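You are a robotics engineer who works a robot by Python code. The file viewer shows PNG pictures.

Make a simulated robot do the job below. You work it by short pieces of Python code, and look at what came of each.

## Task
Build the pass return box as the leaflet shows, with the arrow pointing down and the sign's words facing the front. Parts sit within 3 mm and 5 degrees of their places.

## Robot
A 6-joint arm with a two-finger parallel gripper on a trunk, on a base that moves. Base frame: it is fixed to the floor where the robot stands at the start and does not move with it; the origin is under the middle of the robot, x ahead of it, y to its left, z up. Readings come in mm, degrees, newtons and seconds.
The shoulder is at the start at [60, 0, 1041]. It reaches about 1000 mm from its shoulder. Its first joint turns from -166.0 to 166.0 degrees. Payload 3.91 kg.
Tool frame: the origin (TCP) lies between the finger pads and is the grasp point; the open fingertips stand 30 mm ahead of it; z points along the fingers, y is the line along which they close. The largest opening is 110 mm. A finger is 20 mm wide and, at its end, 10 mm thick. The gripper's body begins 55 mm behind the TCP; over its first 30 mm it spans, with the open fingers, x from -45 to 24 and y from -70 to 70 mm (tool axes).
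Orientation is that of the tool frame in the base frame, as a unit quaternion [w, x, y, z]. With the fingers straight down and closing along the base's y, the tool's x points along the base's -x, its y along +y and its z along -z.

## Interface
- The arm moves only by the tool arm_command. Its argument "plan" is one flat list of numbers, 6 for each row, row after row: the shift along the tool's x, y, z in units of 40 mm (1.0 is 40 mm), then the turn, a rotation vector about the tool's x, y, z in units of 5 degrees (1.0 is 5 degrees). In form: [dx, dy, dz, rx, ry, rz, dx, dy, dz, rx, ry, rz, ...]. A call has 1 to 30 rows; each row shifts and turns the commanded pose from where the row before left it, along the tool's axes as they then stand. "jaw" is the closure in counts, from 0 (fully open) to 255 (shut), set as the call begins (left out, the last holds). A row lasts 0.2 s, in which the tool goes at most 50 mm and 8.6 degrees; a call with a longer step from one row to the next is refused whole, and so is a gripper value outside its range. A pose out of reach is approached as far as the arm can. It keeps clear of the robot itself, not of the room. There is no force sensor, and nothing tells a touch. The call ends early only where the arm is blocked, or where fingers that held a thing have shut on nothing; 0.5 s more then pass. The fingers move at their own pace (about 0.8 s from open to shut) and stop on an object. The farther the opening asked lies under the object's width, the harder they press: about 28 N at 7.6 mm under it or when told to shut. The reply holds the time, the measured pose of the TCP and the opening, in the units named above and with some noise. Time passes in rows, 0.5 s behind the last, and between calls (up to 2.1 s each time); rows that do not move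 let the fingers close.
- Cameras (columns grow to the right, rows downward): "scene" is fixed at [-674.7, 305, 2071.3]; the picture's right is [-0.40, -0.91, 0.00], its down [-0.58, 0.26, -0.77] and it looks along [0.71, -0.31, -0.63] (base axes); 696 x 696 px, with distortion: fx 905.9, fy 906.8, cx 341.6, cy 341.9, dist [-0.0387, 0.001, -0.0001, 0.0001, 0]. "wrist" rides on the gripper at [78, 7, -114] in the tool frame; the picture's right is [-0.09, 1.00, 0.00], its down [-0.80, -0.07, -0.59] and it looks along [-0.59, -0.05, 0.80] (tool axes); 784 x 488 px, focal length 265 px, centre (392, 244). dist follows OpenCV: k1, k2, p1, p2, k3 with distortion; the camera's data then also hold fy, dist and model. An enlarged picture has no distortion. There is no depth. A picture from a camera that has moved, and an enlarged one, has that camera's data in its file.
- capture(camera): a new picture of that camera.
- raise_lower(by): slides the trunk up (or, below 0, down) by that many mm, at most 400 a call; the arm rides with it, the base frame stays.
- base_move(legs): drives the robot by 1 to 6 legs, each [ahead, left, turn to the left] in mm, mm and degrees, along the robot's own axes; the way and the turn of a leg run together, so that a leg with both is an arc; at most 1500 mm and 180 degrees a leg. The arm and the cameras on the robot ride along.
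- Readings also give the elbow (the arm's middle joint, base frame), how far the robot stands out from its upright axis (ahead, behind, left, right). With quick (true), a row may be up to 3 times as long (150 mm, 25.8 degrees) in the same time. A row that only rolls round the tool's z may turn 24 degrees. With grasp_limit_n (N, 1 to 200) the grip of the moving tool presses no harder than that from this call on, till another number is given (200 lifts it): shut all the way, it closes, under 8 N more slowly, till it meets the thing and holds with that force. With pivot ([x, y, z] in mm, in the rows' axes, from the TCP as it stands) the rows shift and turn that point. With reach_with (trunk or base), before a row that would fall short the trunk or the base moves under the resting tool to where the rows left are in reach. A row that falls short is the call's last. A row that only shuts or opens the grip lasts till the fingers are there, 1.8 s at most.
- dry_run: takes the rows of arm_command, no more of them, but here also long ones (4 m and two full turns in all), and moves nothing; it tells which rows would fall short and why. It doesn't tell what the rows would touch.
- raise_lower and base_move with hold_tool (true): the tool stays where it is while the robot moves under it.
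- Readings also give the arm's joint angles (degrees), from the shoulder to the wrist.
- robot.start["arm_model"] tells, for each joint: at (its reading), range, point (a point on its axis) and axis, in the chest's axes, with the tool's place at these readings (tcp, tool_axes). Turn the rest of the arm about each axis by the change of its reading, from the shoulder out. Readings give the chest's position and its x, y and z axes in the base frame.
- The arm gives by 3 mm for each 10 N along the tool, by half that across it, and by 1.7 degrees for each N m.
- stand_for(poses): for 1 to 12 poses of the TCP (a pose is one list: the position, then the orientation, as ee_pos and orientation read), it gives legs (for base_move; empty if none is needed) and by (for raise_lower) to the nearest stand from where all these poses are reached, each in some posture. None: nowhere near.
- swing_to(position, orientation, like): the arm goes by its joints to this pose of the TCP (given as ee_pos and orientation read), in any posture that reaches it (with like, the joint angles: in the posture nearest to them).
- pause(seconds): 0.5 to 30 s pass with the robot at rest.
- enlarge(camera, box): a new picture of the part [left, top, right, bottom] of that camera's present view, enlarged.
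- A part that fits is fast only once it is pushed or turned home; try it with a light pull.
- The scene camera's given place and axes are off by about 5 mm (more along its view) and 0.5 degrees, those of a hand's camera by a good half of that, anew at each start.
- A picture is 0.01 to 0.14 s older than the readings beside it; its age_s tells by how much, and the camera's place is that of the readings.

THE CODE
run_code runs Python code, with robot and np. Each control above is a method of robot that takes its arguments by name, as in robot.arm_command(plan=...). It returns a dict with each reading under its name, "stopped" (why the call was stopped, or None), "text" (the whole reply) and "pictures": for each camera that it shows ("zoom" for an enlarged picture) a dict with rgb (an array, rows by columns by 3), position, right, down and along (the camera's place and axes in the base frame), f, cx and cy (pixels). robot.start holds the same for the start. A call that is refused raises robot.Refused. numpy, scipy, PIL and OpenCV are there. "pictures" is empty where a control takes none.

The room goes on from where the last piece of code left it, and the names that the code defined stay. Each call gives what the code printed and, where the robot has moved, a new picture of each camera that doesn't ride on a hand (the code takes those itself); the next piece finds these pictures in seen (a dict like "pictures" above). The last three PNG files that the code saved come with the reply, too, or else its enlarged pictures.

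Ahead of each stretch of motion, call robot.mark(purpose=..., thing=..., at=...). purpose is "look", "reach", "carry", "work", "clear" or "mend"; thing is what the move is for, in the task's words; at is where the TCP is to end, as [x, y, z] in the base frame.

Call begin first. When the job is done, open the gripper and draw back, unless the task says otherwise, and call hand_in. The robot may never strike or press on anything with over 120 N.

Request:
begin()

```text
The code runs in /workdir/runs/start0.
clock: 0.0
ee_pos: [144.9, -440.2, 1147.2]
orientation: [-0.001, 0.0, 1.0, 0.0]
finger_gap: 109.9
joint angles: [70.7, 19.5, 0.0, 80.2, 0.0, 80.3, -70.7]
elbow: [93.2, -88.7, 1465.2]
trunk travel left (down, up): [-456.0, 84.0]
robot x, y, heading: [-5.4, -1.2, 0.1]
stands out: [280.0, 280.0, 280.0, 511.0]
chest position: [0.0, -1.3, 1041.6]
chest axes: [[1.0, 0.0, 0.0002], [0.0, 1.0, 0.0012], [-0.0002, -0.0012, 1.0]]
at 0 s; pictures: scene
```

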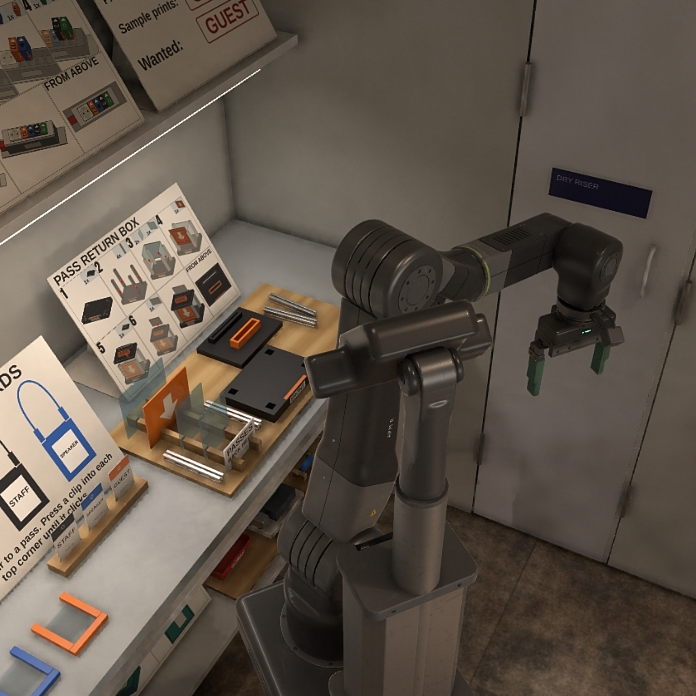

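```python
import cv2, json
from PIL import Image
print({k:(v if k not in('pictures',) else None) for k,v in robot.start.items()})
def save(p,name): Image.fromarray(p['rgb']).save(name)
r=robot.enlarge(camera='scene',box=[40,175,260,395]); save(r['pictures']['zoom'],'a.png'); print(r['text'])
r=robot.enlarge(camera='scene',box=[100,270,345,515]); save(r['pictures']['zoom'],'b.png')
r=robot.capture(camera='wrist'); save(r['pictures']['wrist'],'c.png')
```

```text
{'stopped': None, 'text': 'clock: 0.0\nee_pos: [144.9, -440.2, 1147.2]\norientation: [-0.001, 0.0, 1.0, 0.0]\nfinger_gap: 109.9\njoint angles: [70.7, 19.5, 0.0, 80.2, 0.0, 80.3, -70.7]\nelbow: [93.2, -88.7, 1465.2]\ntrunk travel left (down, up): [-456.0, 84.0]\nrobot x, y, heading: [-5.4, -1.2, 0.1]\nstands out: [280.0, 280.0, 280.0, 511.0]\nchest position: [0.0, -1.3, 1041.6]\nchest axes: [[1.0, 0.0, 0.0002], [0.0, 1.0, 0.0012], [-0.0002, -0.0012, 1.0]]', 'clock': 0.0, 'ee_pos': [144.9, -440.2, 1147.2], 'orientation': [-0.001, 0.0, 1.0, 0.0], 'finger_gap': 109.9, 'joint angles': [70.7, 19.5, 0.0, 80.2, 0.0, 80.3, -70.7], 'elbow': [93.2, -88.7, 1465.2], 'trunk travel left (down, up)': [-456.0, 84.0], 'robot x, y, heading': [-5.4, -1.2, 0.1], 'stands out': [280.0, 280.0, 280.0, 511.0], 'chest position': [0.0, -1.3, 1041.6], 'chest axes': [[1.0, 0.0, 0.0002], [0.0, 1.0, 0.0012], [-0.0002, -0.0012, 1.0]], 'pictures': None, 'arm_model': {'at': [70.68, 19.5, 0.0, 80.23, -0.01, 80.26, -70.67], 'range': [[-164.0, 164.0], [-84.0, 118.0], [0.0, 0.0], [2.0, 152.0], [-164.0, 164.0], [-115.0, 115.0], [-172.0, 172.0]], 'point': [[60.1, 1.1, -179.9], [60.2, 1.3, 0.1], [74.4, -39.2, 121.8], [92.1, -89.2, 422.2], [126.9, -188.4, 353.6], [145.2, -437.7, 312.5], [145.2, -437.8, 242.5]], 'axis': [[-0.0002, -0.0012, -1.0], [0.9437,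 0.3308, -0.0006], [0.0, 0.0, 0.0], [0.9437, 0.3308, -0.0006], [0.326, -0.9303, -0.1679], [0.9437, 0.3308, -0.0007], [-0.0002, -0.0015, -1.0]], 'slides': [False, False, False, False, False, False, False], 'tcp': [145.2, -438.0, 107.5], 'tool_axes': [[-1.0, 0.0002, 0.0002], [0.0002, 1.0, -0.0015], [-0.0002, -0.0015, -1.0]]}}
3.14 times; it has an f, cx and cy of its own
at 0 s; pictures: a.png, b.png, c.png
```

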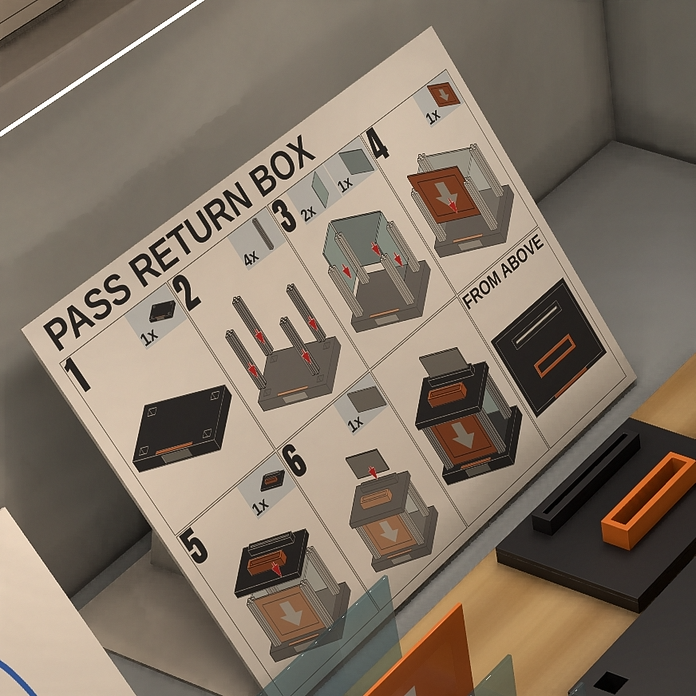

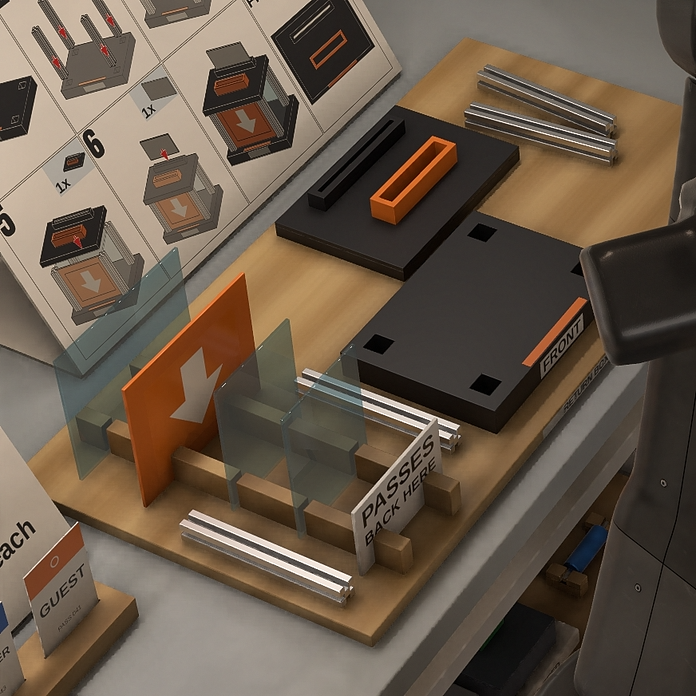

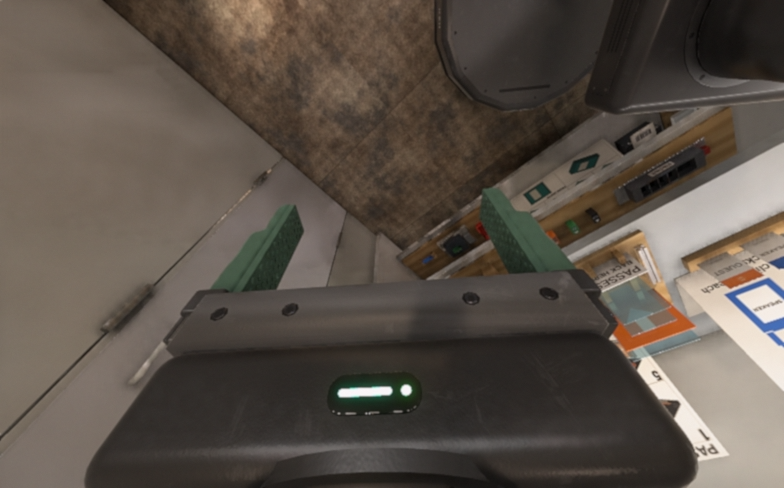

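```python
def zoom(box,name,cam='scene'):
    r=robot.enlarge(camera=cam,box=box); p=r['pictures']['zoom']; save(p,name); return p
p=zoom([50,240,166,356],'a.png')
p=zoom([115,180,231,296],'b.png')
p=zoom([100,295,216,411],'c.png')
print({k:v for k,v in p.items() if k!='rgb'})
print({k:v for k,v in robot.start['pictures']['scene'].items() if k!='rgb'})
```

```text
{'position': array([-674.7,  305. , 2071.3]), 'right': array([-0.4049, -0.9143,  0.    ]), 'down': array([-0.5793,  0.2566, -0.7737]), 'along': array([ 0.7074, -0.3133, -0.6336]), 'f': 5406.1, 'cx': 1446.0, 'cy': 281.7, 'age_s': 0.052}
{'position': array([-674.7,  305. , 2071.3]), 'right': array([-0.4049, -0.9143,  0.    ]), 'down': array([-0.5793,  0.2566, -0.7737]), 'along': array([ 0.7074, -0.3133, -0.6336]), 'f': 905.9, 'cx': 341.6, 'cy': 341.9, 'fy': 906.8, 'dist': array([-0.0387,  0.001 , -0.0001,  0.0001,  0.    ]), 'model': 'radial', 'age_s': 0.052}
at 0 s; pictures: a.png, b.png, c.png
```

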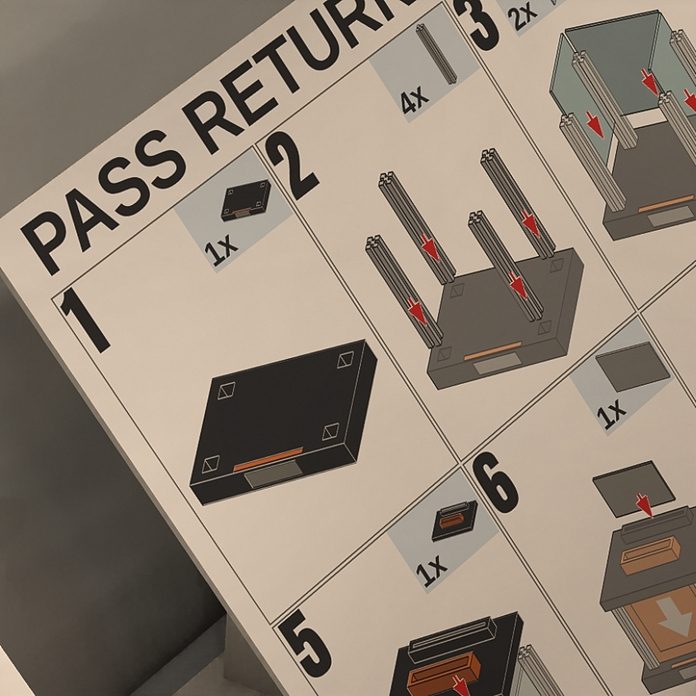

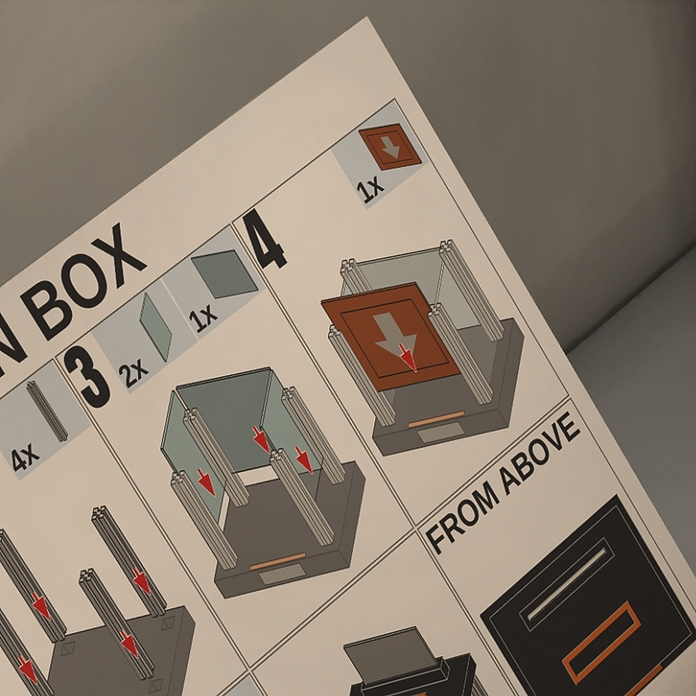

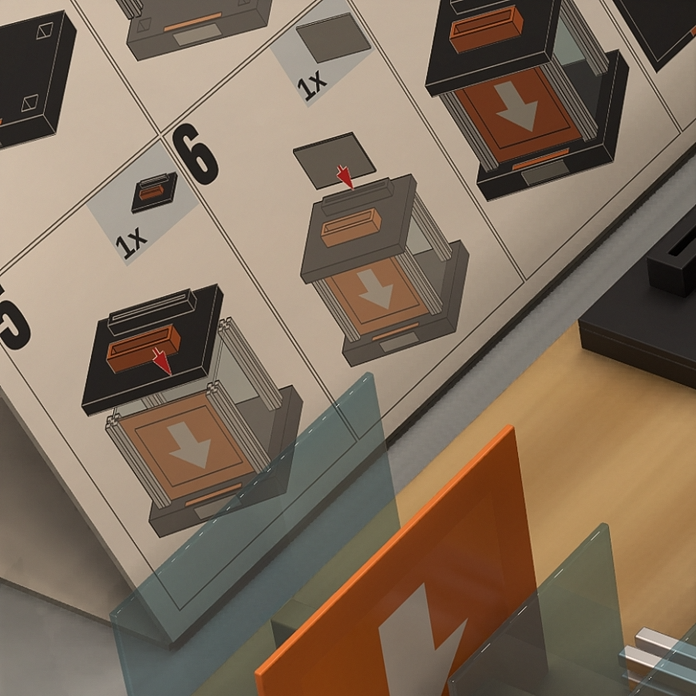

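```python
p=zoom([150,240,250,340],'a.png')
p=zoom([110,350,226,466],'b.png')
p=zoom([160,385,276,501],'c.png')
```

```text
at 0 s; pictures: a.png, b.png, c.png
```

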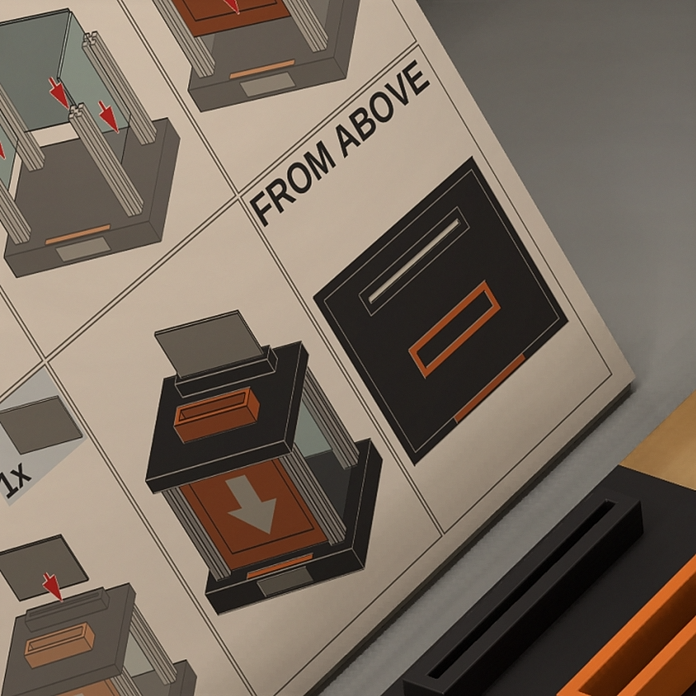

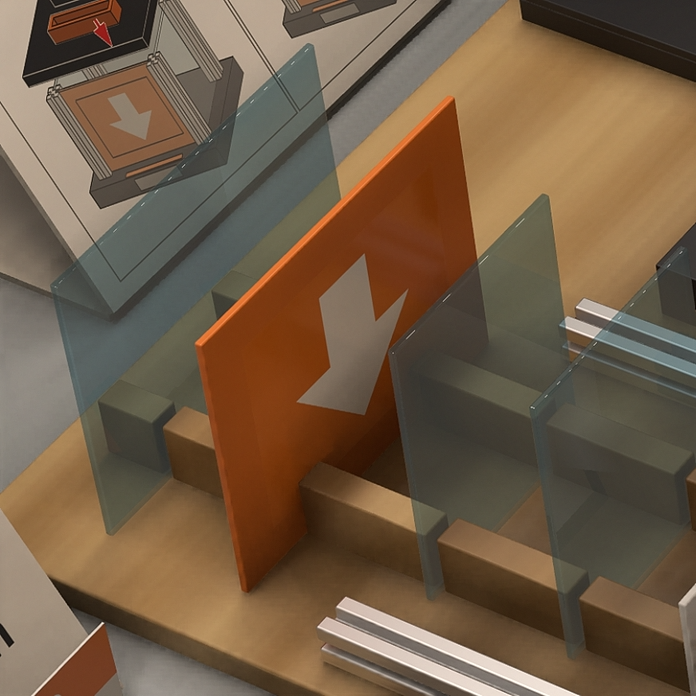

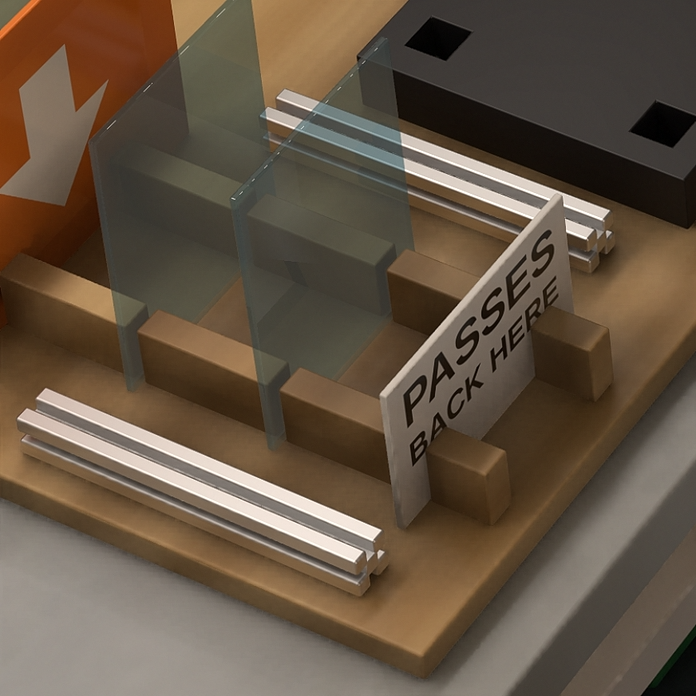

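```python
Z={}
Z['base']=zoom([210,325,326,441],'a.png')
Z['lid']=zoom([190,275,306,391],'b.png')
Z['w0']=zoom([580,210,720,350],'c.png','wrist')
print({k:v for k,v in Z['w0'].items() if k!='rgb'},Z['w0']['rgb'].shape)
```

```text
{'position': array([  66.7, -433.4, 1259.2]), 'right': array([0.0885, 0.9961, 0.0015]), 'down': array([ 0.8016, -0.0721,  0.5935]), 'along': array([ 0.5912, -0.0513, -0.8048]), 'f': 924.4, 'cx': -507.3, 'cy': 118.5, 'age_s': 0.025} (488, 784, 3)
at 0 s; pictures: a.png, b.png, c.png
```

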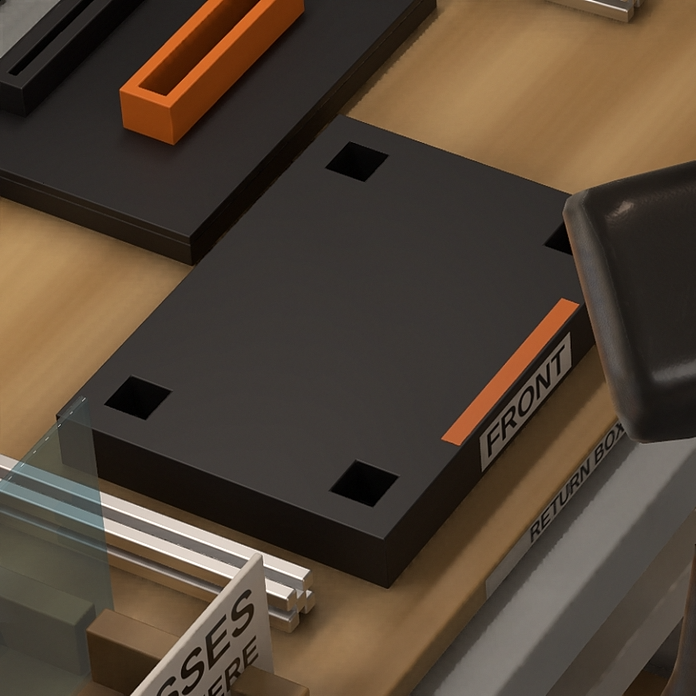

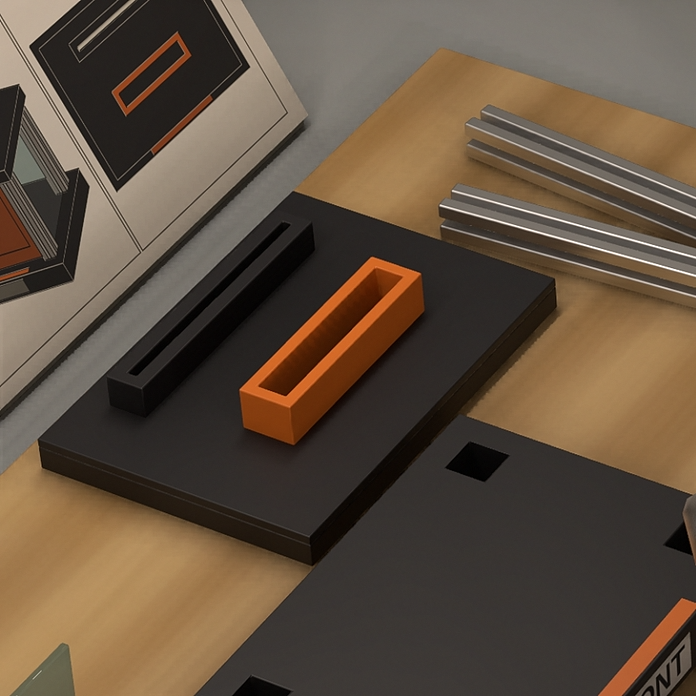

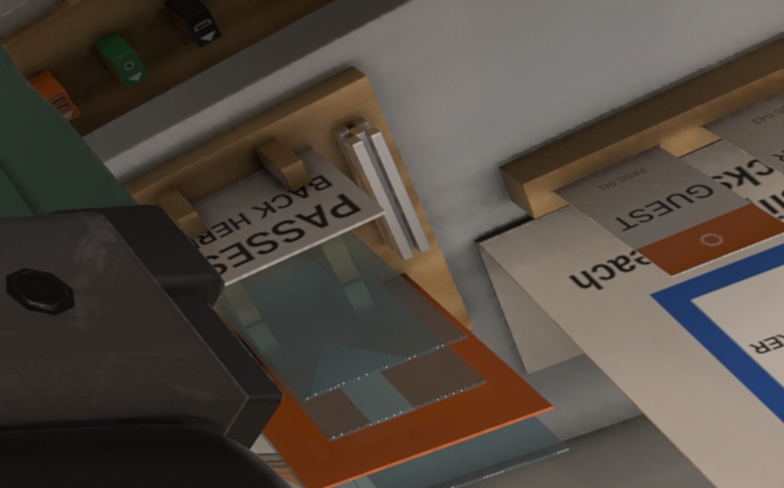

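```python
from scipy.spatial.transform import Rotation as Rot
np.set_printoptions(precision=2,suppress=True,linewidth=160)
def ray(p,u,v):
    x=(u-p['cx'])/p['f']; y=(v-p['cy'])/p.get('fy',p['f'])
    if 'dist' in p:
        K=np.array([[p['f'],0,p['cx']],[0,p['fy'],p['cy']],[0,0,1]])
        x,y=cv2.undistortPoints(np.array([[[u,v]]],float),K,np.array(p['dist']))[0,0]
    d=np.array(p['along'])+x*np.array(p['right'])+y*np.array(p['down'])
    return np.array(p['position'],float),d/np.linalg.norm(d)
def onz(p,u,v,z):
    o,d=ray(p,u,v); return o+d*(z-o[2])/d[2]
def proj(p,X):
    X=np.asarray(X,float)-p['position']; z=X@p['along']
    x=X@p['right']/z; y=X@p['down']/z
    if 'dist' in p:
        k=p['dist']; r2=x*x+y*y; s=1+k[0]*r2+k[1]*r2*r2; x,y=x*s,y*s
    return np.stack([p['cx']+p['f']*x,p['cy']+p.get('fy',p['f'])*y],-1)
def tri(*obs):
    A=np.zeros((3,3));b=np.zeros(3);R=[]
    for p,u,v in obs:
        o,d=ray(p,u,v);M=np.eye(3)-np.outer(d,d);A+=M;b+=M@o;R.append((o,M))
    X=np.linalg.solve(A,b);return X,[round(float(np.linalg.norm(M@(X-o))),2) for o,M in R]
Z['rack1']=zoom([110,350,226,466],'a.png')
Z['rack2']=zoom([160,385,276,501],'b.png')
Z['posts']=zoom([240,260,356,376],'c.png')
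w=Z['w0']
print('sign top',tri((Z['rack2'],384,390),(w,384,212)))
print('orange top',tri((Z['rack1'],200,345),(w,553,407)))
print('back top',tri((Z['rack1'],54,286),(w,568,450)))
print('side1 top',tri((Z['rack1'],393,352),(w,486,382)))
print('side2 top',tri((Z['rack1'],533,408),(w,466,338)))
print('board corner',tri((Z['rack2'],424,656),(w,365,79)))
```

```text
sign top (array([461.89,  35.38, 874.04]), [1.84, 1.84])
orange top (array([580.49, 148.64, 922.96]), [0.37, 0.37])
back top (array([626.44, 183.44, 922.49]), [0.13, 0.13])
side1 top (array([551.78,  95.4 , 923.92]), [0.76, 0.76])
side2 top (array([510.45,  63.3 , 924.13]), [0.73, 0.73])
board corner (array([410.34,  45.26, 814.22]), [0.19, 0.19])
at 0 s; pictures: a.png, b.png, c.png
```

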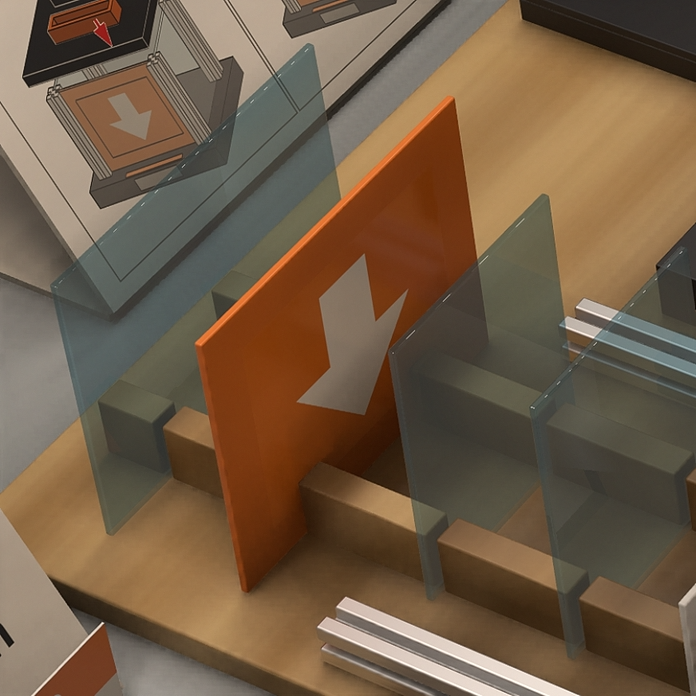

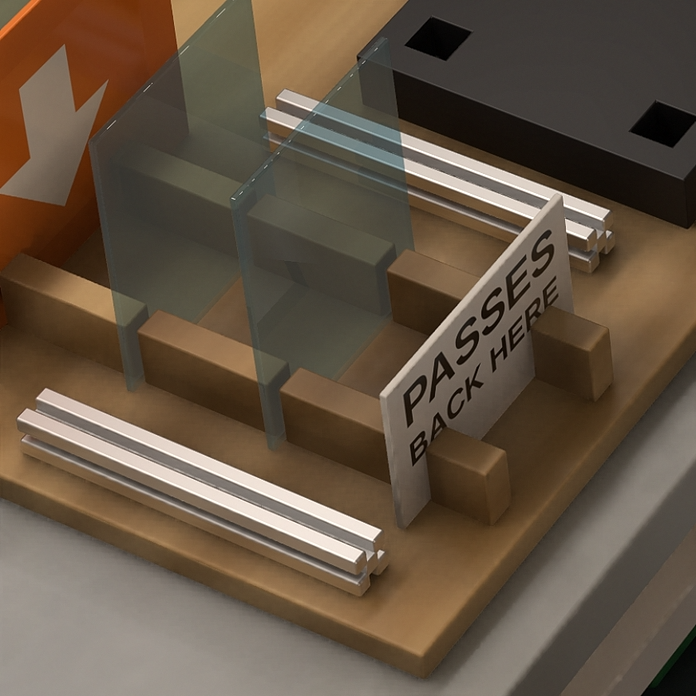

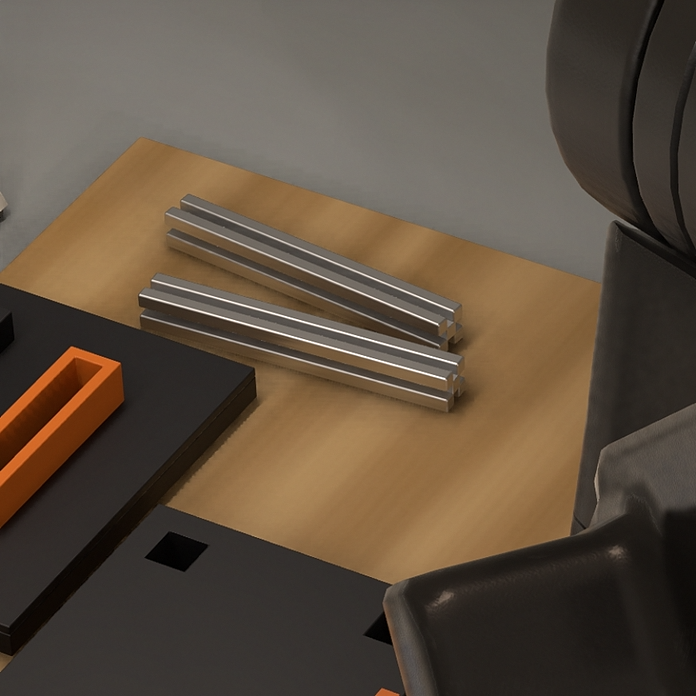

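```python
zb=813.5
def hgt(p,top,bot,z=zb):
    B=onz(p,*bot,z); o,d=ray(p,*top)
    t=np.linalg.lstsq(d[:2,None],(B-o)[:2],rcond=None)[0][0]; return B,(o+d*t)[2]-z
print('base',hgt(Z['base'],(386,539),(387,587)))
print('lid',hgt(Z['lid'],(311,537),(312,566)))
print('post',hgt(Z['rack2'],(357,556),(361,597)))
print('orange',hgt(Z['rack1'],(203,347),(246,592)))
print('sign',hgt(Z['rack2'],(386,393),(403,528)))
print('board',onz(Z['rack2'],424,656,zb),onz(Z['posts'],138,138,zb),onz(Z['posts'],598,284,zb),onz(Z['rack2'],0,480,zb))
for n,uv in dict(FL=(386,539),BL=(56,415),BR=(345,115)).items(): print('base',n,onz(Z['base'],*uv,zb+22))
for n,uv in dict(FL=(364,483),BL=(137,397),BR=(357,162)).items(): print('hole',n,onz(Z['base'],*uv,zb+22))
for uv in [(330,490),(352,460),(398,476),(375,507)]: print(onz(Z['base'],*uv,zb+22))
for n,uv in dict(FL=(311,537),BL=(38,440),BR=(295,191),FR=(555,279)).items(): print('lid',n,onz(Z['lid'],*uv,zb+14))
for uv in [(44,388),(16,418),(357,556),(383,530)]: print('p1',onz(Z['rack2'],*uv,zb+16))
for uv in [(284,89),(260,115),(590,236),(612,210)]: print('p2',onz(Z['rack2'],*uv,zb+16))
for uv in [(157,273),(138,295),(448,378),(465,355)]: print('p3',onz(Z['posts'],*uv,zb+16))
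for uv in [(188,194),(165,213),(441,325),(463,304)]: print('p4',onz(Z['posts'],*uv,zb+16))
for n,a,b in [('back',(54,286),(310,44)),('orange',(200,345),(451,96)),('s1',(393,352),(545,194))]:
    A,B=onz(Z['rack1'],*a,923),onz(Z['rack1'],*b,923);print(n,A,B,np.linalg.norm(A-B))
A,B=onz(Z['rack2'],233,198,923),onz(Z['rack2'],385,39,923);print('s2',A,B,np.linalg.norm(A-B))
A,B=onz(Z['rack2'],383,391,874),onz(Z['rack2'],560,195,874);print('sign',A,B,np.linalg.norm(A-B))
```

```text
base (array([552.3 , -93.29, 813.5 ]), np.float64(21.82790813864881))
lid (array([731.01, -87.15, 813.5 ]), np.float64(13.429195411594037))
post (array([441.17,  55.28, 813.5 ]), np.float64(18.502383903645296))
orange (array([581.71, 148.83, 813.5 ]), np.float64(107.82819076519036))
sign (array([463.07,  34.5 , 813.5 ]), np.float64(60.35100748879108))
board [410.7   45.13 813.5 ] [1007.61 -235.4   813.5 ] [ 845.93 -363.61  813.5 ] [533.68 143.97 813.5 ]
base FL [551.91 -93.9  835.5 ]
base BL [652.81 -13.72 835.5 ]
base BR [ 762.43 -157.36  835.5 ]
hole FL [579.82 -96.62 835.5 ]
hole BL [650.31 -41.43 835.5 ]
hole BR [ 736.07 -152.15  835.5 ]
[581.21 -85.18 835.5 ]
[591.87 -96.86 835.5 ]
[ 578.42 -108.1   835.5 ]
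[567.57 -95.92 835.5 ]
lid FL [730.21 -87.53 827.5 ]
lid BL [820.42 -15.42 827.5 ]
lid BR [ 923.63 -147.78  827.5 ]
lid FR [ 832.94 -218.6   827.5 ]
p1 [551.13 122.96 829.5 ]
p1 [542.04 134.49 829.5 ]
p1 [443.34  54.43 829.5 ]
p1 [450.3   43.82 829.5 ]
p2 [653.35  12.12 829.5 ]
p2 [644.38  23.26 829.5 ]
p2 [545.62 -58.   829.5 ]
p2 [554.11 -68.69 829.5 ]
p3 [ 900.64 -204.95  829.5 ]
p3 [ 890.59 -193.63  829.5 ]
p3 [ 796.37 -281.11  829.5 ]
p3 [ 806.61 -292.22  829.5 ]
p4 [ 943.45 -233.45  829.5 ]
p4 [ 935.43 -221.03  829.5 ]
p4 [ 827.14 -291.06  829.5 ]
p4 [ 835.77 -303.6   829.5 ]
back [625.67 183.53 923.  ] [707.38  79.67 923.  ] 132.1495514960684
orange [580.99 148.55 923.  ] [663.3   44.68 923.  ] 132.52997705448607
s1 [553.88  95.03 923.  ] [605.02  30.8  923.  ] 82.10361810625939
s2 [513.07  62.86 923.  ] [562.6   -1.69 923.  ] 81.35979785035406
sign [464.18  35.43 874.  ] [523.13 -42.57 874.  ] 97.77490429303363
at 0 s; pictures: none, as the robot has not moved
```

```python
Z['grip']=zoom([515,285,631,401],'a.png')
Z['wf1']=zoom([180,170,360,320],'b.png','wrist')
Z['wf2']=zoom([440,160,620,310],'c.png','wrist')
S0=robot.start['pictures']['scene']
th=np.radians(38.0)
U=np.array([np.cos(th),np.sin(th),0]);V=np.array([-np.sin(th),np.cos(th),0]);W=np.array([0,0,1.])
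B=np.stack([U,V,W],1)
def tob(X): return np.asarray(X)@B
def frb(X): return np.asarray(X,float)@B.T
for n,uv,z in [('floor wall',(696,603),0),('floor wall',(473,513),0),('table edge',(130,696),802),('table edge',(310,425),802),('table back corner',(235,219),802),('table right',(335,247),802),('leaflet R',(243,297),802),('leaflet L',(128,401),802)]:
    print(n,tob(onz(S0,*uv,z)))
print(tob(S0['position']))
```

```text
floor wall [ -513.84 -1047.74     0.  ]
floor wall [  133.87 -1057.83     0.  ]
table edge [271.31 180.39 802.  ]
table edge [ 319.04 -451.77  802.  ]
table back corner [  878.26 -1031.64   802.  ]
table right [  580.03 -1038.23   802.  ]
leaflet R [ 669.79 -748.98  802.  ]
leaflet L [ 683.02 -335.96  802.  ]
[-343.89  655.73 2071.3 ]
at 0 s; pictures: a.png, b.png, c.png
```

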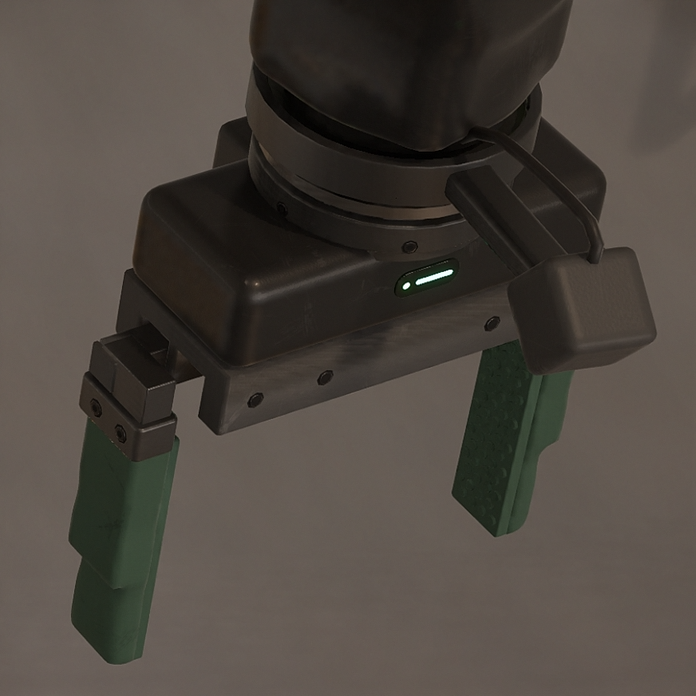

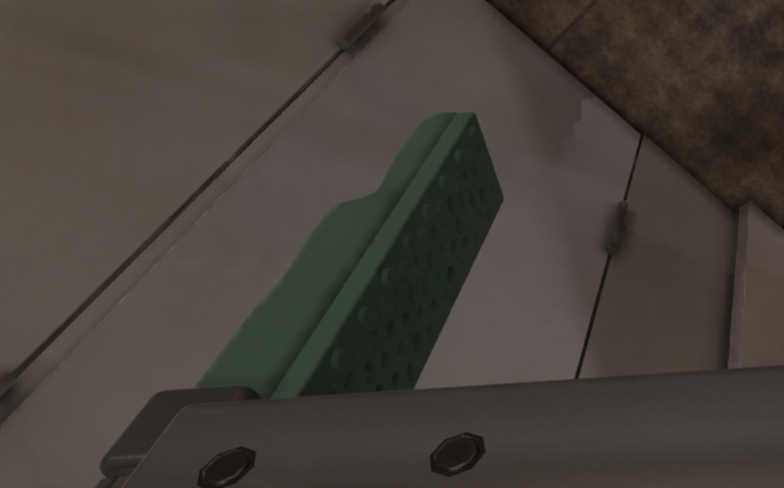

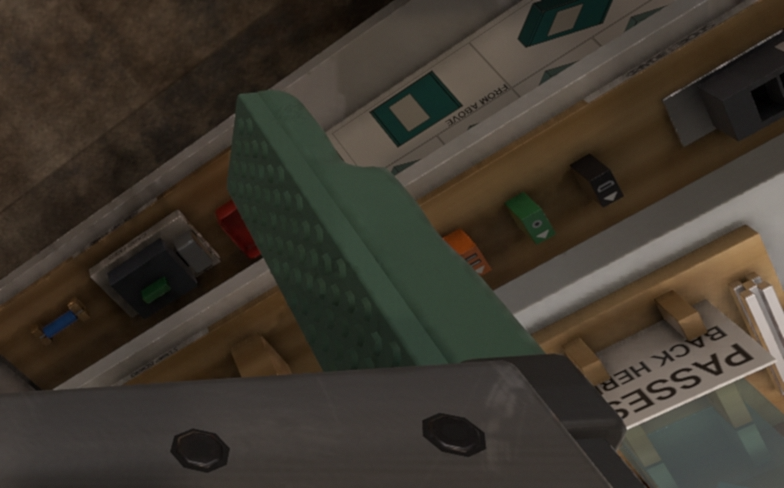

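```python
def Rq(q): return Rot.from_quat([q[1],q[2],q[3],q[0]]).as_matrix()
def qR(R): q=Rot.from_matrix(R).as_quat(); return [q[3],q[0],q[1],q[2]]
def onplane(p,u,v,P,n):
    o,d=ray(p,u,v); return o+d*((P-o)@n)/(d@n)
r=robot.capture(camera='wrist'); print(r['text']); print(r.keys())
P0=np.array(robot.start['ee_pos']);R0=Rq(robot.start['orientation'])
for i in range(4):
    p=robot.capture(camera='wrist')['pictures']['wrist']
    print((p['position']-P0)@R0,np.round(p['right']@R0,4).tolist(),np.round(p['down']@R0,4).tolist(),np.round(p['along']@R0,4).tolist(),p['f'],p['cx'],p['cy'])
for n,pts in [('wf1',[(473,113),(455,113),(428,119),(378,190),(335,206),(262,300),(200,385),(300,395)]),('wf2',[(240,95),(262,93),(290,95),(345,163),(390,170),(470,268),(540,352),(410,366)])]:
    for uv in pts: print(n,uv,(onplane(Z[n],*uv,P0+R0[:,0]*10,R0[:,0])-P0)@R0)
g=Z['grip']
for X in [(10,55,30),(-10,55,30),(10,-55,30),(-10,-55,30),(24,52,-55),(24,-52,-55),(78,7,-114),(-45,52,-85)]:
    print(X,proj(g,P0+R0@np.array(X)))
```

```text
taken
dict_keys(['stopped', 'text', 'taken', 'pictures'])
[  78.42    6.8  -111.84] [-0.0885, 0.9961, -0.0017] [-0.8004, -0.0721, -0.5951] [-0.5928, -0.0513, 0.8036] 265.2 392.0 244.0
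[  78.42    6.8  -111.84] [-0.0885, 0.9961, -0.0017] [-0.8004, -0.0721, -0.5951] [-0.5928, -0.0513, 0.8036] 265.2 392.0 244.0
[  78.42    6.8  -111.84] [-0.0885, 0.9961, -0.0017] [-0.8004, -0.0721, -0.5951] [-0.5928, -0.0513, 0.8036] 265.2 392.0 244.0
[  78.42    6.8  -111.84] [-0.0885, 0.9961, -0.0017] [-0.8004, -0.0721, -0.5951] [-0.5928, -0.0513, 0.8036] 265.2 392.0 244.0
wf1 (473, 113) [ 10.   -55.96  26.31]
wf1 (455, 113) [ 10.   -59.45  26.89]
wf1 (428, 119) [ 10.   -63.93  25.39]
wf1 (378, 190) [ 10.   -64.04   2.2 ]
wf1 (335, 206) [ 10.   -69.39  -1.58]
wf1 (262, 300) [ 10.   -69.78 -23.83]
wf1 (200, 385) [ 10.   -69.53 -39.42]
wf1 (300, 395) [ 10.   -55.92 -42.19]
wf2 (240, 95) [10.   52.6  26.54]
wf2 (262, 93) [10.   56.38 26.62]
wf2 (290, 95) [10.   60.63 24.99]
wf2 (345, 163) [10.   61.11  1.26]
wf2 (390, 170) [10.   66.47 -1.68]
wf2 (470, 268) [ 10.    66.23 -25.91]
wf2 (540, 352) [ 10.    66.22 -41.43]
wf2 (410, 366) [ 10.    52.   -42.28]
(10, 55, 30) [140.07 697.51]
(-10, 55, 30) [ 97.24 649.67]
(10, -55, 30) [491.46 582.35]
(-10, -55, 30) [446.2  536.78]
(24, 52, -55) [229.17 477.14]
(24, -52, -55) [575.   368.36]
(78, 7, -114) [557.71 373.02]
(-45, 52, -85) [ 90.61 224.1 ]
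at 0 s; pictures: none, as the robot has not moved
```

```python
from scipy.optimize import least_squares
AM=robot.start['arm_model']; JI=[0,1,3,4,5,6]
def fk(q,full=False):
    R=np.eye(3);t=np.zeros(3);pts=[]
    for i in JI:
        a=np.array(AM['axis'][i]);a=a/np.linalg.norm(a);p=np.array(AM['point'][i])
        pts.append(R@p+t)
        Ri=Rot.from_rotvec(a*np.radians(q[i]-AM['at'][i])).as_matrix()
        t=t+R@(p-Ri@p);R=R@Ri
    out=(R@np.array(AM['tcp'])+t,R@np.array(AM['tool_axes']).T)
    return out+(pts,) if full else out
def ik(P,R,q0,C,RC):
    Pl=(P-C)@RC;Rl=RC.T@R
    def f(x):
        q=np.zeros(7);q[JI]=x;p,r=fk(q)
        return np.r_[p-Pl,300*Rot.from_matrix(r@Rl.T).as_rotvec()]
    s=least_squares(f,np.array(q0,float)[JI],method='lm');q=np.zeros(7);q[JI]=s.x
    return q,np.linalg.norm(s.fun)
def Rz(d): return Rot.from_euler('z',d,degrees=True).as_matrix()
def ori(pitch,yaw=0,roll=0):
    # pitch below horizontal, heading yaw from U, roll 0 = camera on low/near side
    a=np.radians(pitch);z=np.array([np.cos(a),0,-np.sin(a)]);y=np.array([0,1.,0]);x=np.cross(y,z)
    return B@Rz(yaw)@np.stack([x,y,z],1)@Rz(roll)
def sim(keys,q,C,RC,n=12):
    for (Pa,oa),(Pb,ob) in zip(keys[:-1],keys[1:]):
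        Q=[];E=0
        for s in np.linspace(0,1,n):
            q,e=ik(frb(np.array(Pa)*(1-s)+np.array(Pb)*s),ori(*(np.array(oa)*(1-s)+np.array(ob)*s)),q,C,RC);Q.append(q);E=max(E,e)
        Q=np.array(Q);print(Pb,ob,np.round(q[JI]),'minbend',np.round(Q[:,5].min()),'max7',np.round(abs(Q[:,6]).max()),'err',round(E,1))
    return q
for u0,v0,zs in [(-130,-510,642)]:
    C=frb([u0,v0,zs]);RC=B
    keys=[((400,-510,1100),(70,0,0)),((434,-385,1000),(60,0,-180)),((434,-385,846),(60,0,-180)),((434,-385,1000),(60,0,-180)),((464,-433,960),(30,0,0)),((464,-433,894),(30,0,0)),((374,-433,894),(30,0,0)),((374,-573,894),(30,0,0)),((464,-573,894),(30,0,0)),((499,-714,950),(60,5,180)),((499,-714,846),(60,5,180))]
    q=sim(keys,[0,20,0,60,0,70,0],C,RC)
    C=frb([u0,v0,1000])
    keys=[((400,-510,1100),(90,0,0)),((606,-307,930),(90,0,90)),((606,-307,1080),(90,0,90)),((397,-503,1080),(90,0,90)),((570,-600,860),(90,0,90))]
    q=sim(keys,[0,20,0,60,0,70,0],C,RC)
print(tob(onplane(S0,650,275,frb([0,-1050,0]),V)))
```

```text
(434, -385, 1000) (60, 0, -180) [ -26.   16.   51.  -13.   86. -156.] minbend 86.0 max7 156.0 err 0.0
(434, -385, 846) (60, 0, -180) [ -26.   14.   78.  -14.   61. -150.] minbend 61.0 max7 156.0 err 0.0
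(434, -385, 1000) (60, 0, -180) [ -26.   16.   51.  -13.   86. -156.] minbend 61.0 max7 156.0 err 0.0
(464, -433, 960) (30, 0, 0) [-21.   7.  83. -31.  36.  37.] minbend 36.0 max7 156.0 err 0.0
(464, -433, 894) (30, 0, 0) [-20.   8.  94. -42.  26.  49.] minbend 26.0 max7 49.0 err 0.0
(374, -433, 894) (30, 0, 0) [-25.  -4. 105. -47.  30.  56.] minbend 26.0 max7 56.0 err 0.0
(374, -573, 894) (30, 0, 0) [-0. -5. 98. -0. 27.  0.] minbend 25.0 max7 56.0 err 0.0
(464, -573, 894) (30, 0, 0) [-0.  7. 88. -0. 25.  0.] minbend 25.0 max7 0.0 err 0.0
(499, -714, 950) (60, 5, 180) [ 18.  27.  40.  11.  85. 159.] minbend 25.0 max7 159.0 err 0.0
(499, -714, 846) (60, 5, 180) [ 18.  26.  58.  12.  68. 156.] minbend 68.0 max7 159.0 err 0.0
(606, -307, 930) (90, 0, 90) [-22.  62.  38.   0.  80. 112.] minbend 75.0 max7 112.0 err 0.0
(606, -307, 1080) (90, 0, 90) [-22.  58.  21.   0. 100. 112.] minbend 80.0 max7 112.0 err 0.0
(397, -503, 1080) (90, 0, 90) [-9. 23. 80.  0. 77. 99.] minbend 77.0 max7 112.0 err 0.0
(570, -600, 860) (90, 0, 90) [ 2. 59. 57.  0. 64. 88.] minbend 64.0 max7 99.0 err 0.0
[ -180.   -1050.     960.59]
at 0 s; pictures: none, as the robot has not moved
```

```python
from scipy.spatial.transform import Slerp
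last=robot.start; LOG=[]
def pose(r=None):
    r=r or last; return np.array(r['ee_pos'],float),Rq(r['orientation'])
def rows_from(poses,P,R):
    out=[]
    for Pn,Rn in poses:
        out+=list(R.T@(Pn-P)/40)+list(np.degrees(Rot.from_matrix(R.T@Rn).as_rotvec())/5);P,R=Pn,Rn
    return [float(x) for x in out]
def timed(fun,vmax=45,wmax=8,acc=0.34,N=400,vend=None):
    # sample a path fun(s) into rows with eased speed
    S=np.linspace(0,1,N+1);PR=[fun(s) for s in S]
    d=[0]
    for i in range(N):
        vm=vmax(S[i]) if callable(vmax) else vmax
        d.append(d[-1]+max(np.linalg.norm(PR[i+1][0]-PR[i][0])/vm,np.degrees(Rot.from_matrix(PR[i][1].T@PR[i+1][1]).magnitude())/wmax,1e-9))
    d=np.array(d);n=1
    while True:
        w=np.array([min(1,acc*(i+1),acc*(n-i)) for i in range(n)])
        if w.sum()>=d[-1]:break
        n+=1
    t=np.cumsum(w)/w.sum()*d[-1]
    return [fun(s) for s in np.interp(t,d,S)]
def line(Pa,Ra,Pb,Rb):
    sl=Slerp([0,1],Rot.from_matrix([Ra,Rb]))
    return lambda s:(Pa+(Pb-Pa)*s,sl(min(1,max(0,s))).as_matrix())
CMD=list(pose())
def report(r):
    P,R=pose(r)
    print('t',r['clock'],'stop',r['stopped'],'P(b)',tob(P),'err',tob(P-CMD[0]),'rot err',tob(np.degrees(Rot.from_matrix(R@CMD[1].T).as_rotvec())),'gap',r['finger_gap'],'q',r['joint angles'])
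def send(poses,**kw):
    global last
    r=robot.arm_command(plan=rows_from(poses,*CMD),**kw);last=r
    CMD[0],CMD[1]=poses[-1];LOG.append((CMD[0].copy(),CMD[1].copy(),r));report(r);return r
Pt=np.array([480.,-65,1110]);Rt=Rz(-38)@ori(90)
ps=timed(line(*CMD,Pt,Rt))
print(len(ps),robot.dry_run(plan=rows_from(ps,*CMD))['text'])
robot.mark(purpose='reach',thing='first post',at=Pt.tolist())
r=send(ps);print(r['text'],r['pictures'].keys())
```

```text
14 every row is in reach
t 4.0 stop None P(b) [ 335.94 -346.09 1109.6 ] err [-2.29  0.65 -0.4 ] rot err [0.07 0.09 0.  ] gap 109.9 q [0.0, 18.2, 0.0, 88.2, 0.1, 73.6, 0.0]
clock: 4.0
ee_pos: [477.8, -65.9, 1109.6]
orientation: [-0.001, 0.0, 1.0, 0.0]
finger_gap: 109.9
joint angles: [0.0, 18.2, 0.0, 88.2, 0.1, 73.6, 0.0]
elbow: [147.0, -1.8, 1466.6]
joints allow a turn about the tool's z of: [170.0, -170.0]
trunk travel left (down, up): [-456.0, 84.0]
robot x, y, heading: [-5.4, -1.2, 0.1]
stands out: [524.0, 280.0, 280.0, 280.0]
chest position: [0.8, -0.7, 1040.1]
chest axes: [[1.0, 0.0, -0.0006], [0.0, 1.0, 0.0001], [0.0006, -0.0001, 1.0]] dict_keys([])
at 4 s; pictures: scene
```

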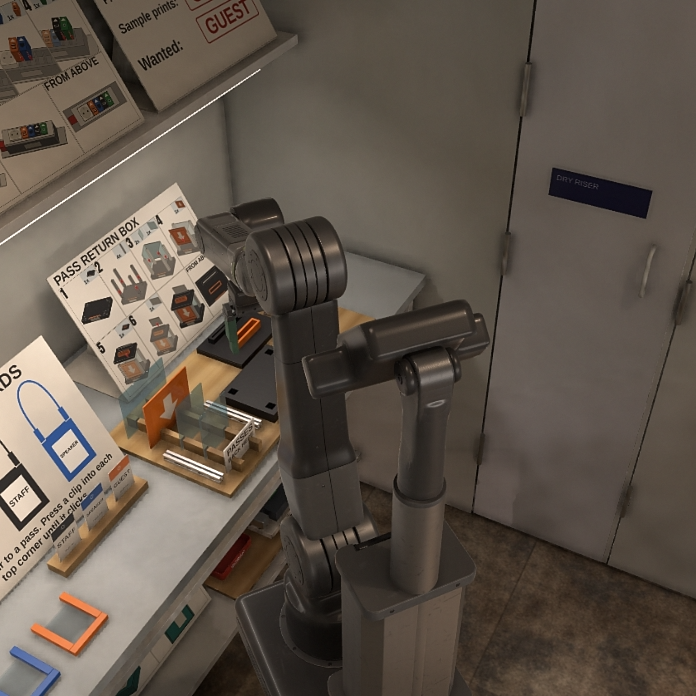

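```python
def cap(name='a.png',cam='wrist'):
    p=robot.capture(camera=cam)['pictures'][cam];save(p,name);return p
Z['w1']=p=cap('a.png')
P,R=pose();print((p['position']-P)@R,np.round(p['right']@R,4).tolist(),np.round(p['along']@R,4).tolist())
POSE={'w0':(P0,R0),'w1':pose()}
Z['w1z']=zoom([300,70,470,176],'b.png','wrist')
Z['w1z2']=zoom([370,80,560,280],'c.png','wrist')
```

```text
[  77.73    7.9  -112.94] [-0.0876, 0.9962, -0.0028] [-0.594, -0.05, 0.8029]
at 4 s; pictures: a.png, b.png, c.png
```

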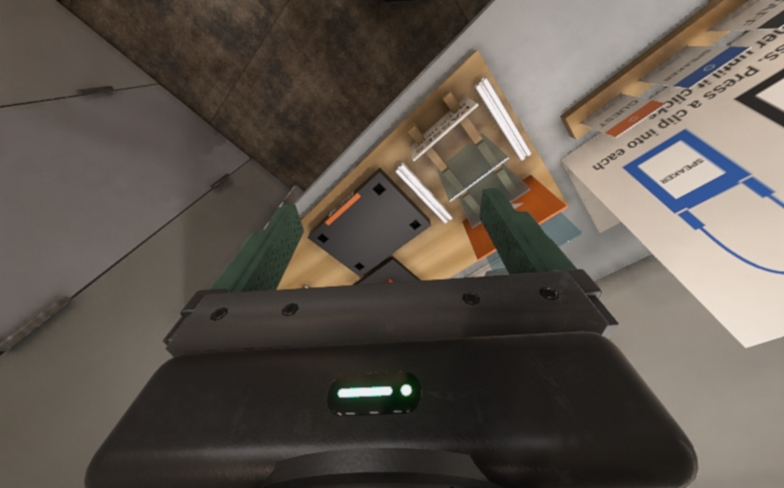

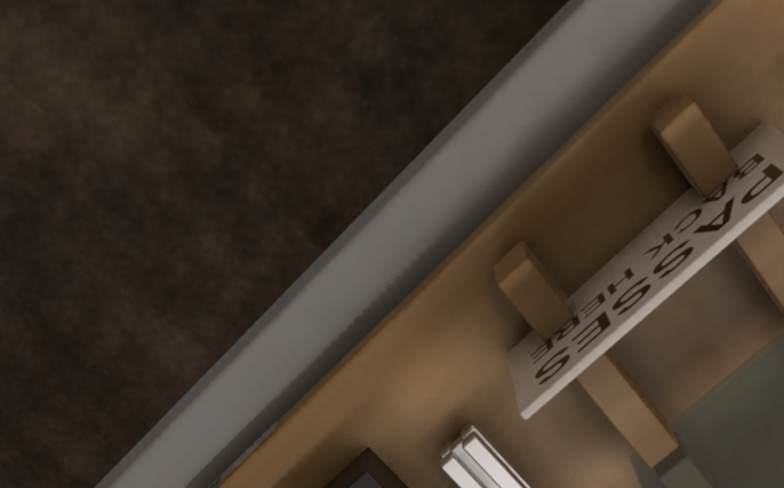

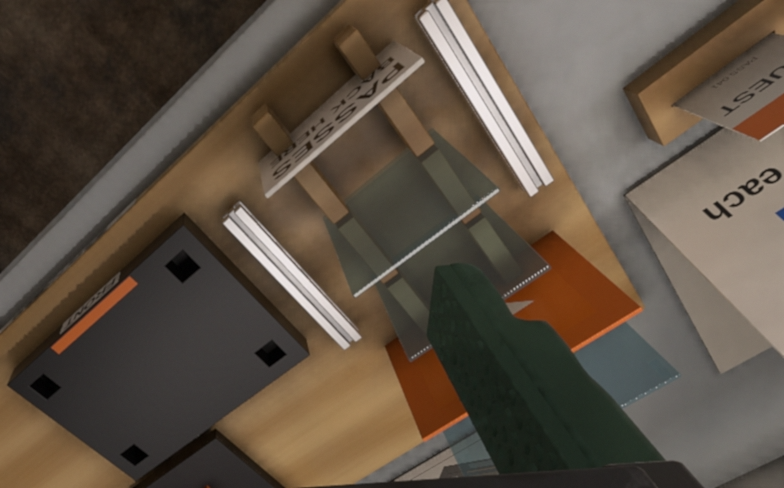

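```python
Z['w1base']=zoom([280,168,460,280],'a.png','wrist')
Z['w1rack']=zoom([390,70,550,170],'b.png','wrist')
Z['w1rack2']=zoom([420,160,590,266],'c.png','wrist')
```

```text
at 4 s; pictures: a.png, b.png, c.png
```

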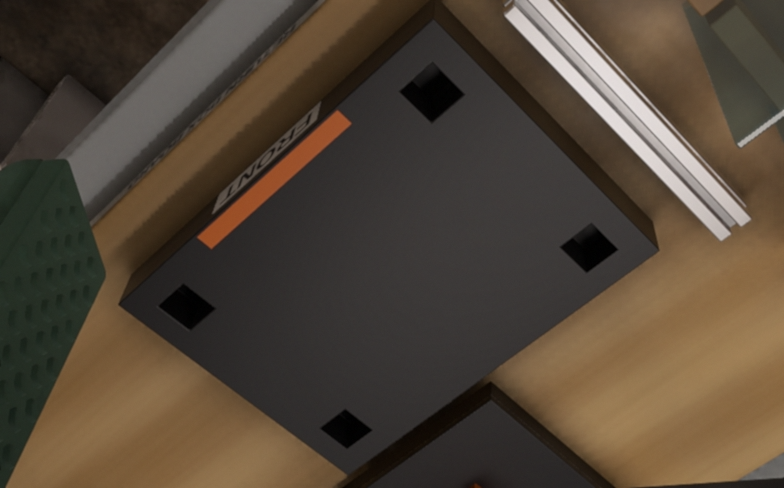

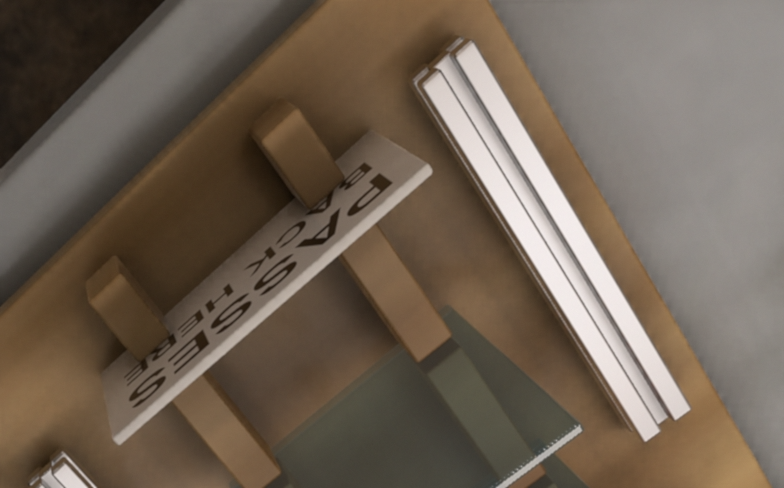

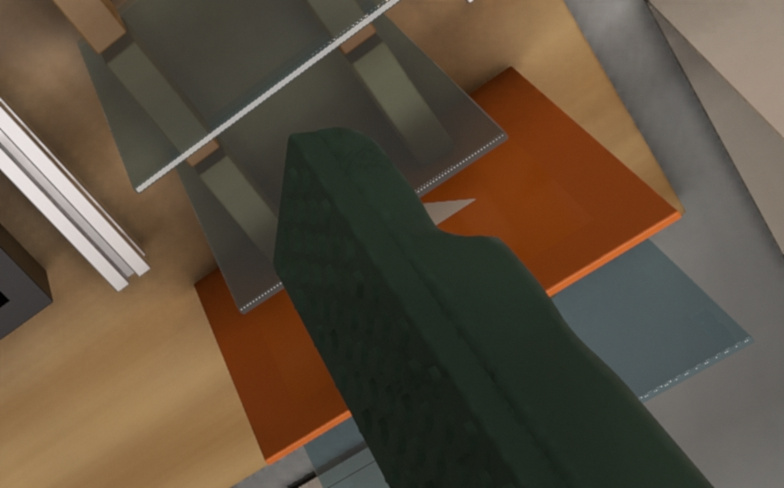

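```python
tgt=frb([-100,-470,0])[:2]-np.array([-5.4,-1.2]);t_=np.radians(37.9)
Vm=np.array([[np.sin(t_),-(1-np.cos(t_))],[1-np.cos(t_),np.sin(t_)]])/t_
leg=np.linalg.solve(Vm,tgt);print(leg)
robot.mark(purpose='reach',thing='first post',at=frb([383,-535,1110]).tolist())
last=r=robot.base_move(legs=[[float(leg[0]),float(leg[1]),37.9]]);print(r['text']);print(tob(pose()[0]))
Z['w2']=p=cap('a.png');POSE['w2']=pose()
P,R=pose();print((p['position']-P)@R,np.round(p['right']@R,4).tolist(),np.round(p['along']@R,4).tolist())
```

```text
[  65.57 -486.34]
clock: 7.1
ee_pos: [633.1, -186.4, 1108.9]
orientation: [0.0, -0.321, 0.947, 0.001]
finger_gap: 109.9
joint angles: [0.0, 18.2, 0.0, 88.1, 0.1, 73.6, 0.0]
elbow: [328.1, -337.6, 1466.4]
trunk travel left (down, up): [-456.0, 84.0]
robot x, y, heading: [212.1, -424.9, 37.5]
stands out: [524.0, 280.0, 280.0, 280.0]
chest position: [214.0, -424.4, 1039.5]
chest axes: [[0.7942, 0.6076, -0.0007], [-0.6076, 0.7942, 0.0002], [0.0007, 0.0003, 1.0]]
[ 384.13 -536.66 1108.9 ]
[  77.41    8.42 -114.53] [-0.0891, 0.996, 0.002] [-0.5918, -0.0545, 0.8042]
at 7 s; pictures: scene, a.png
```

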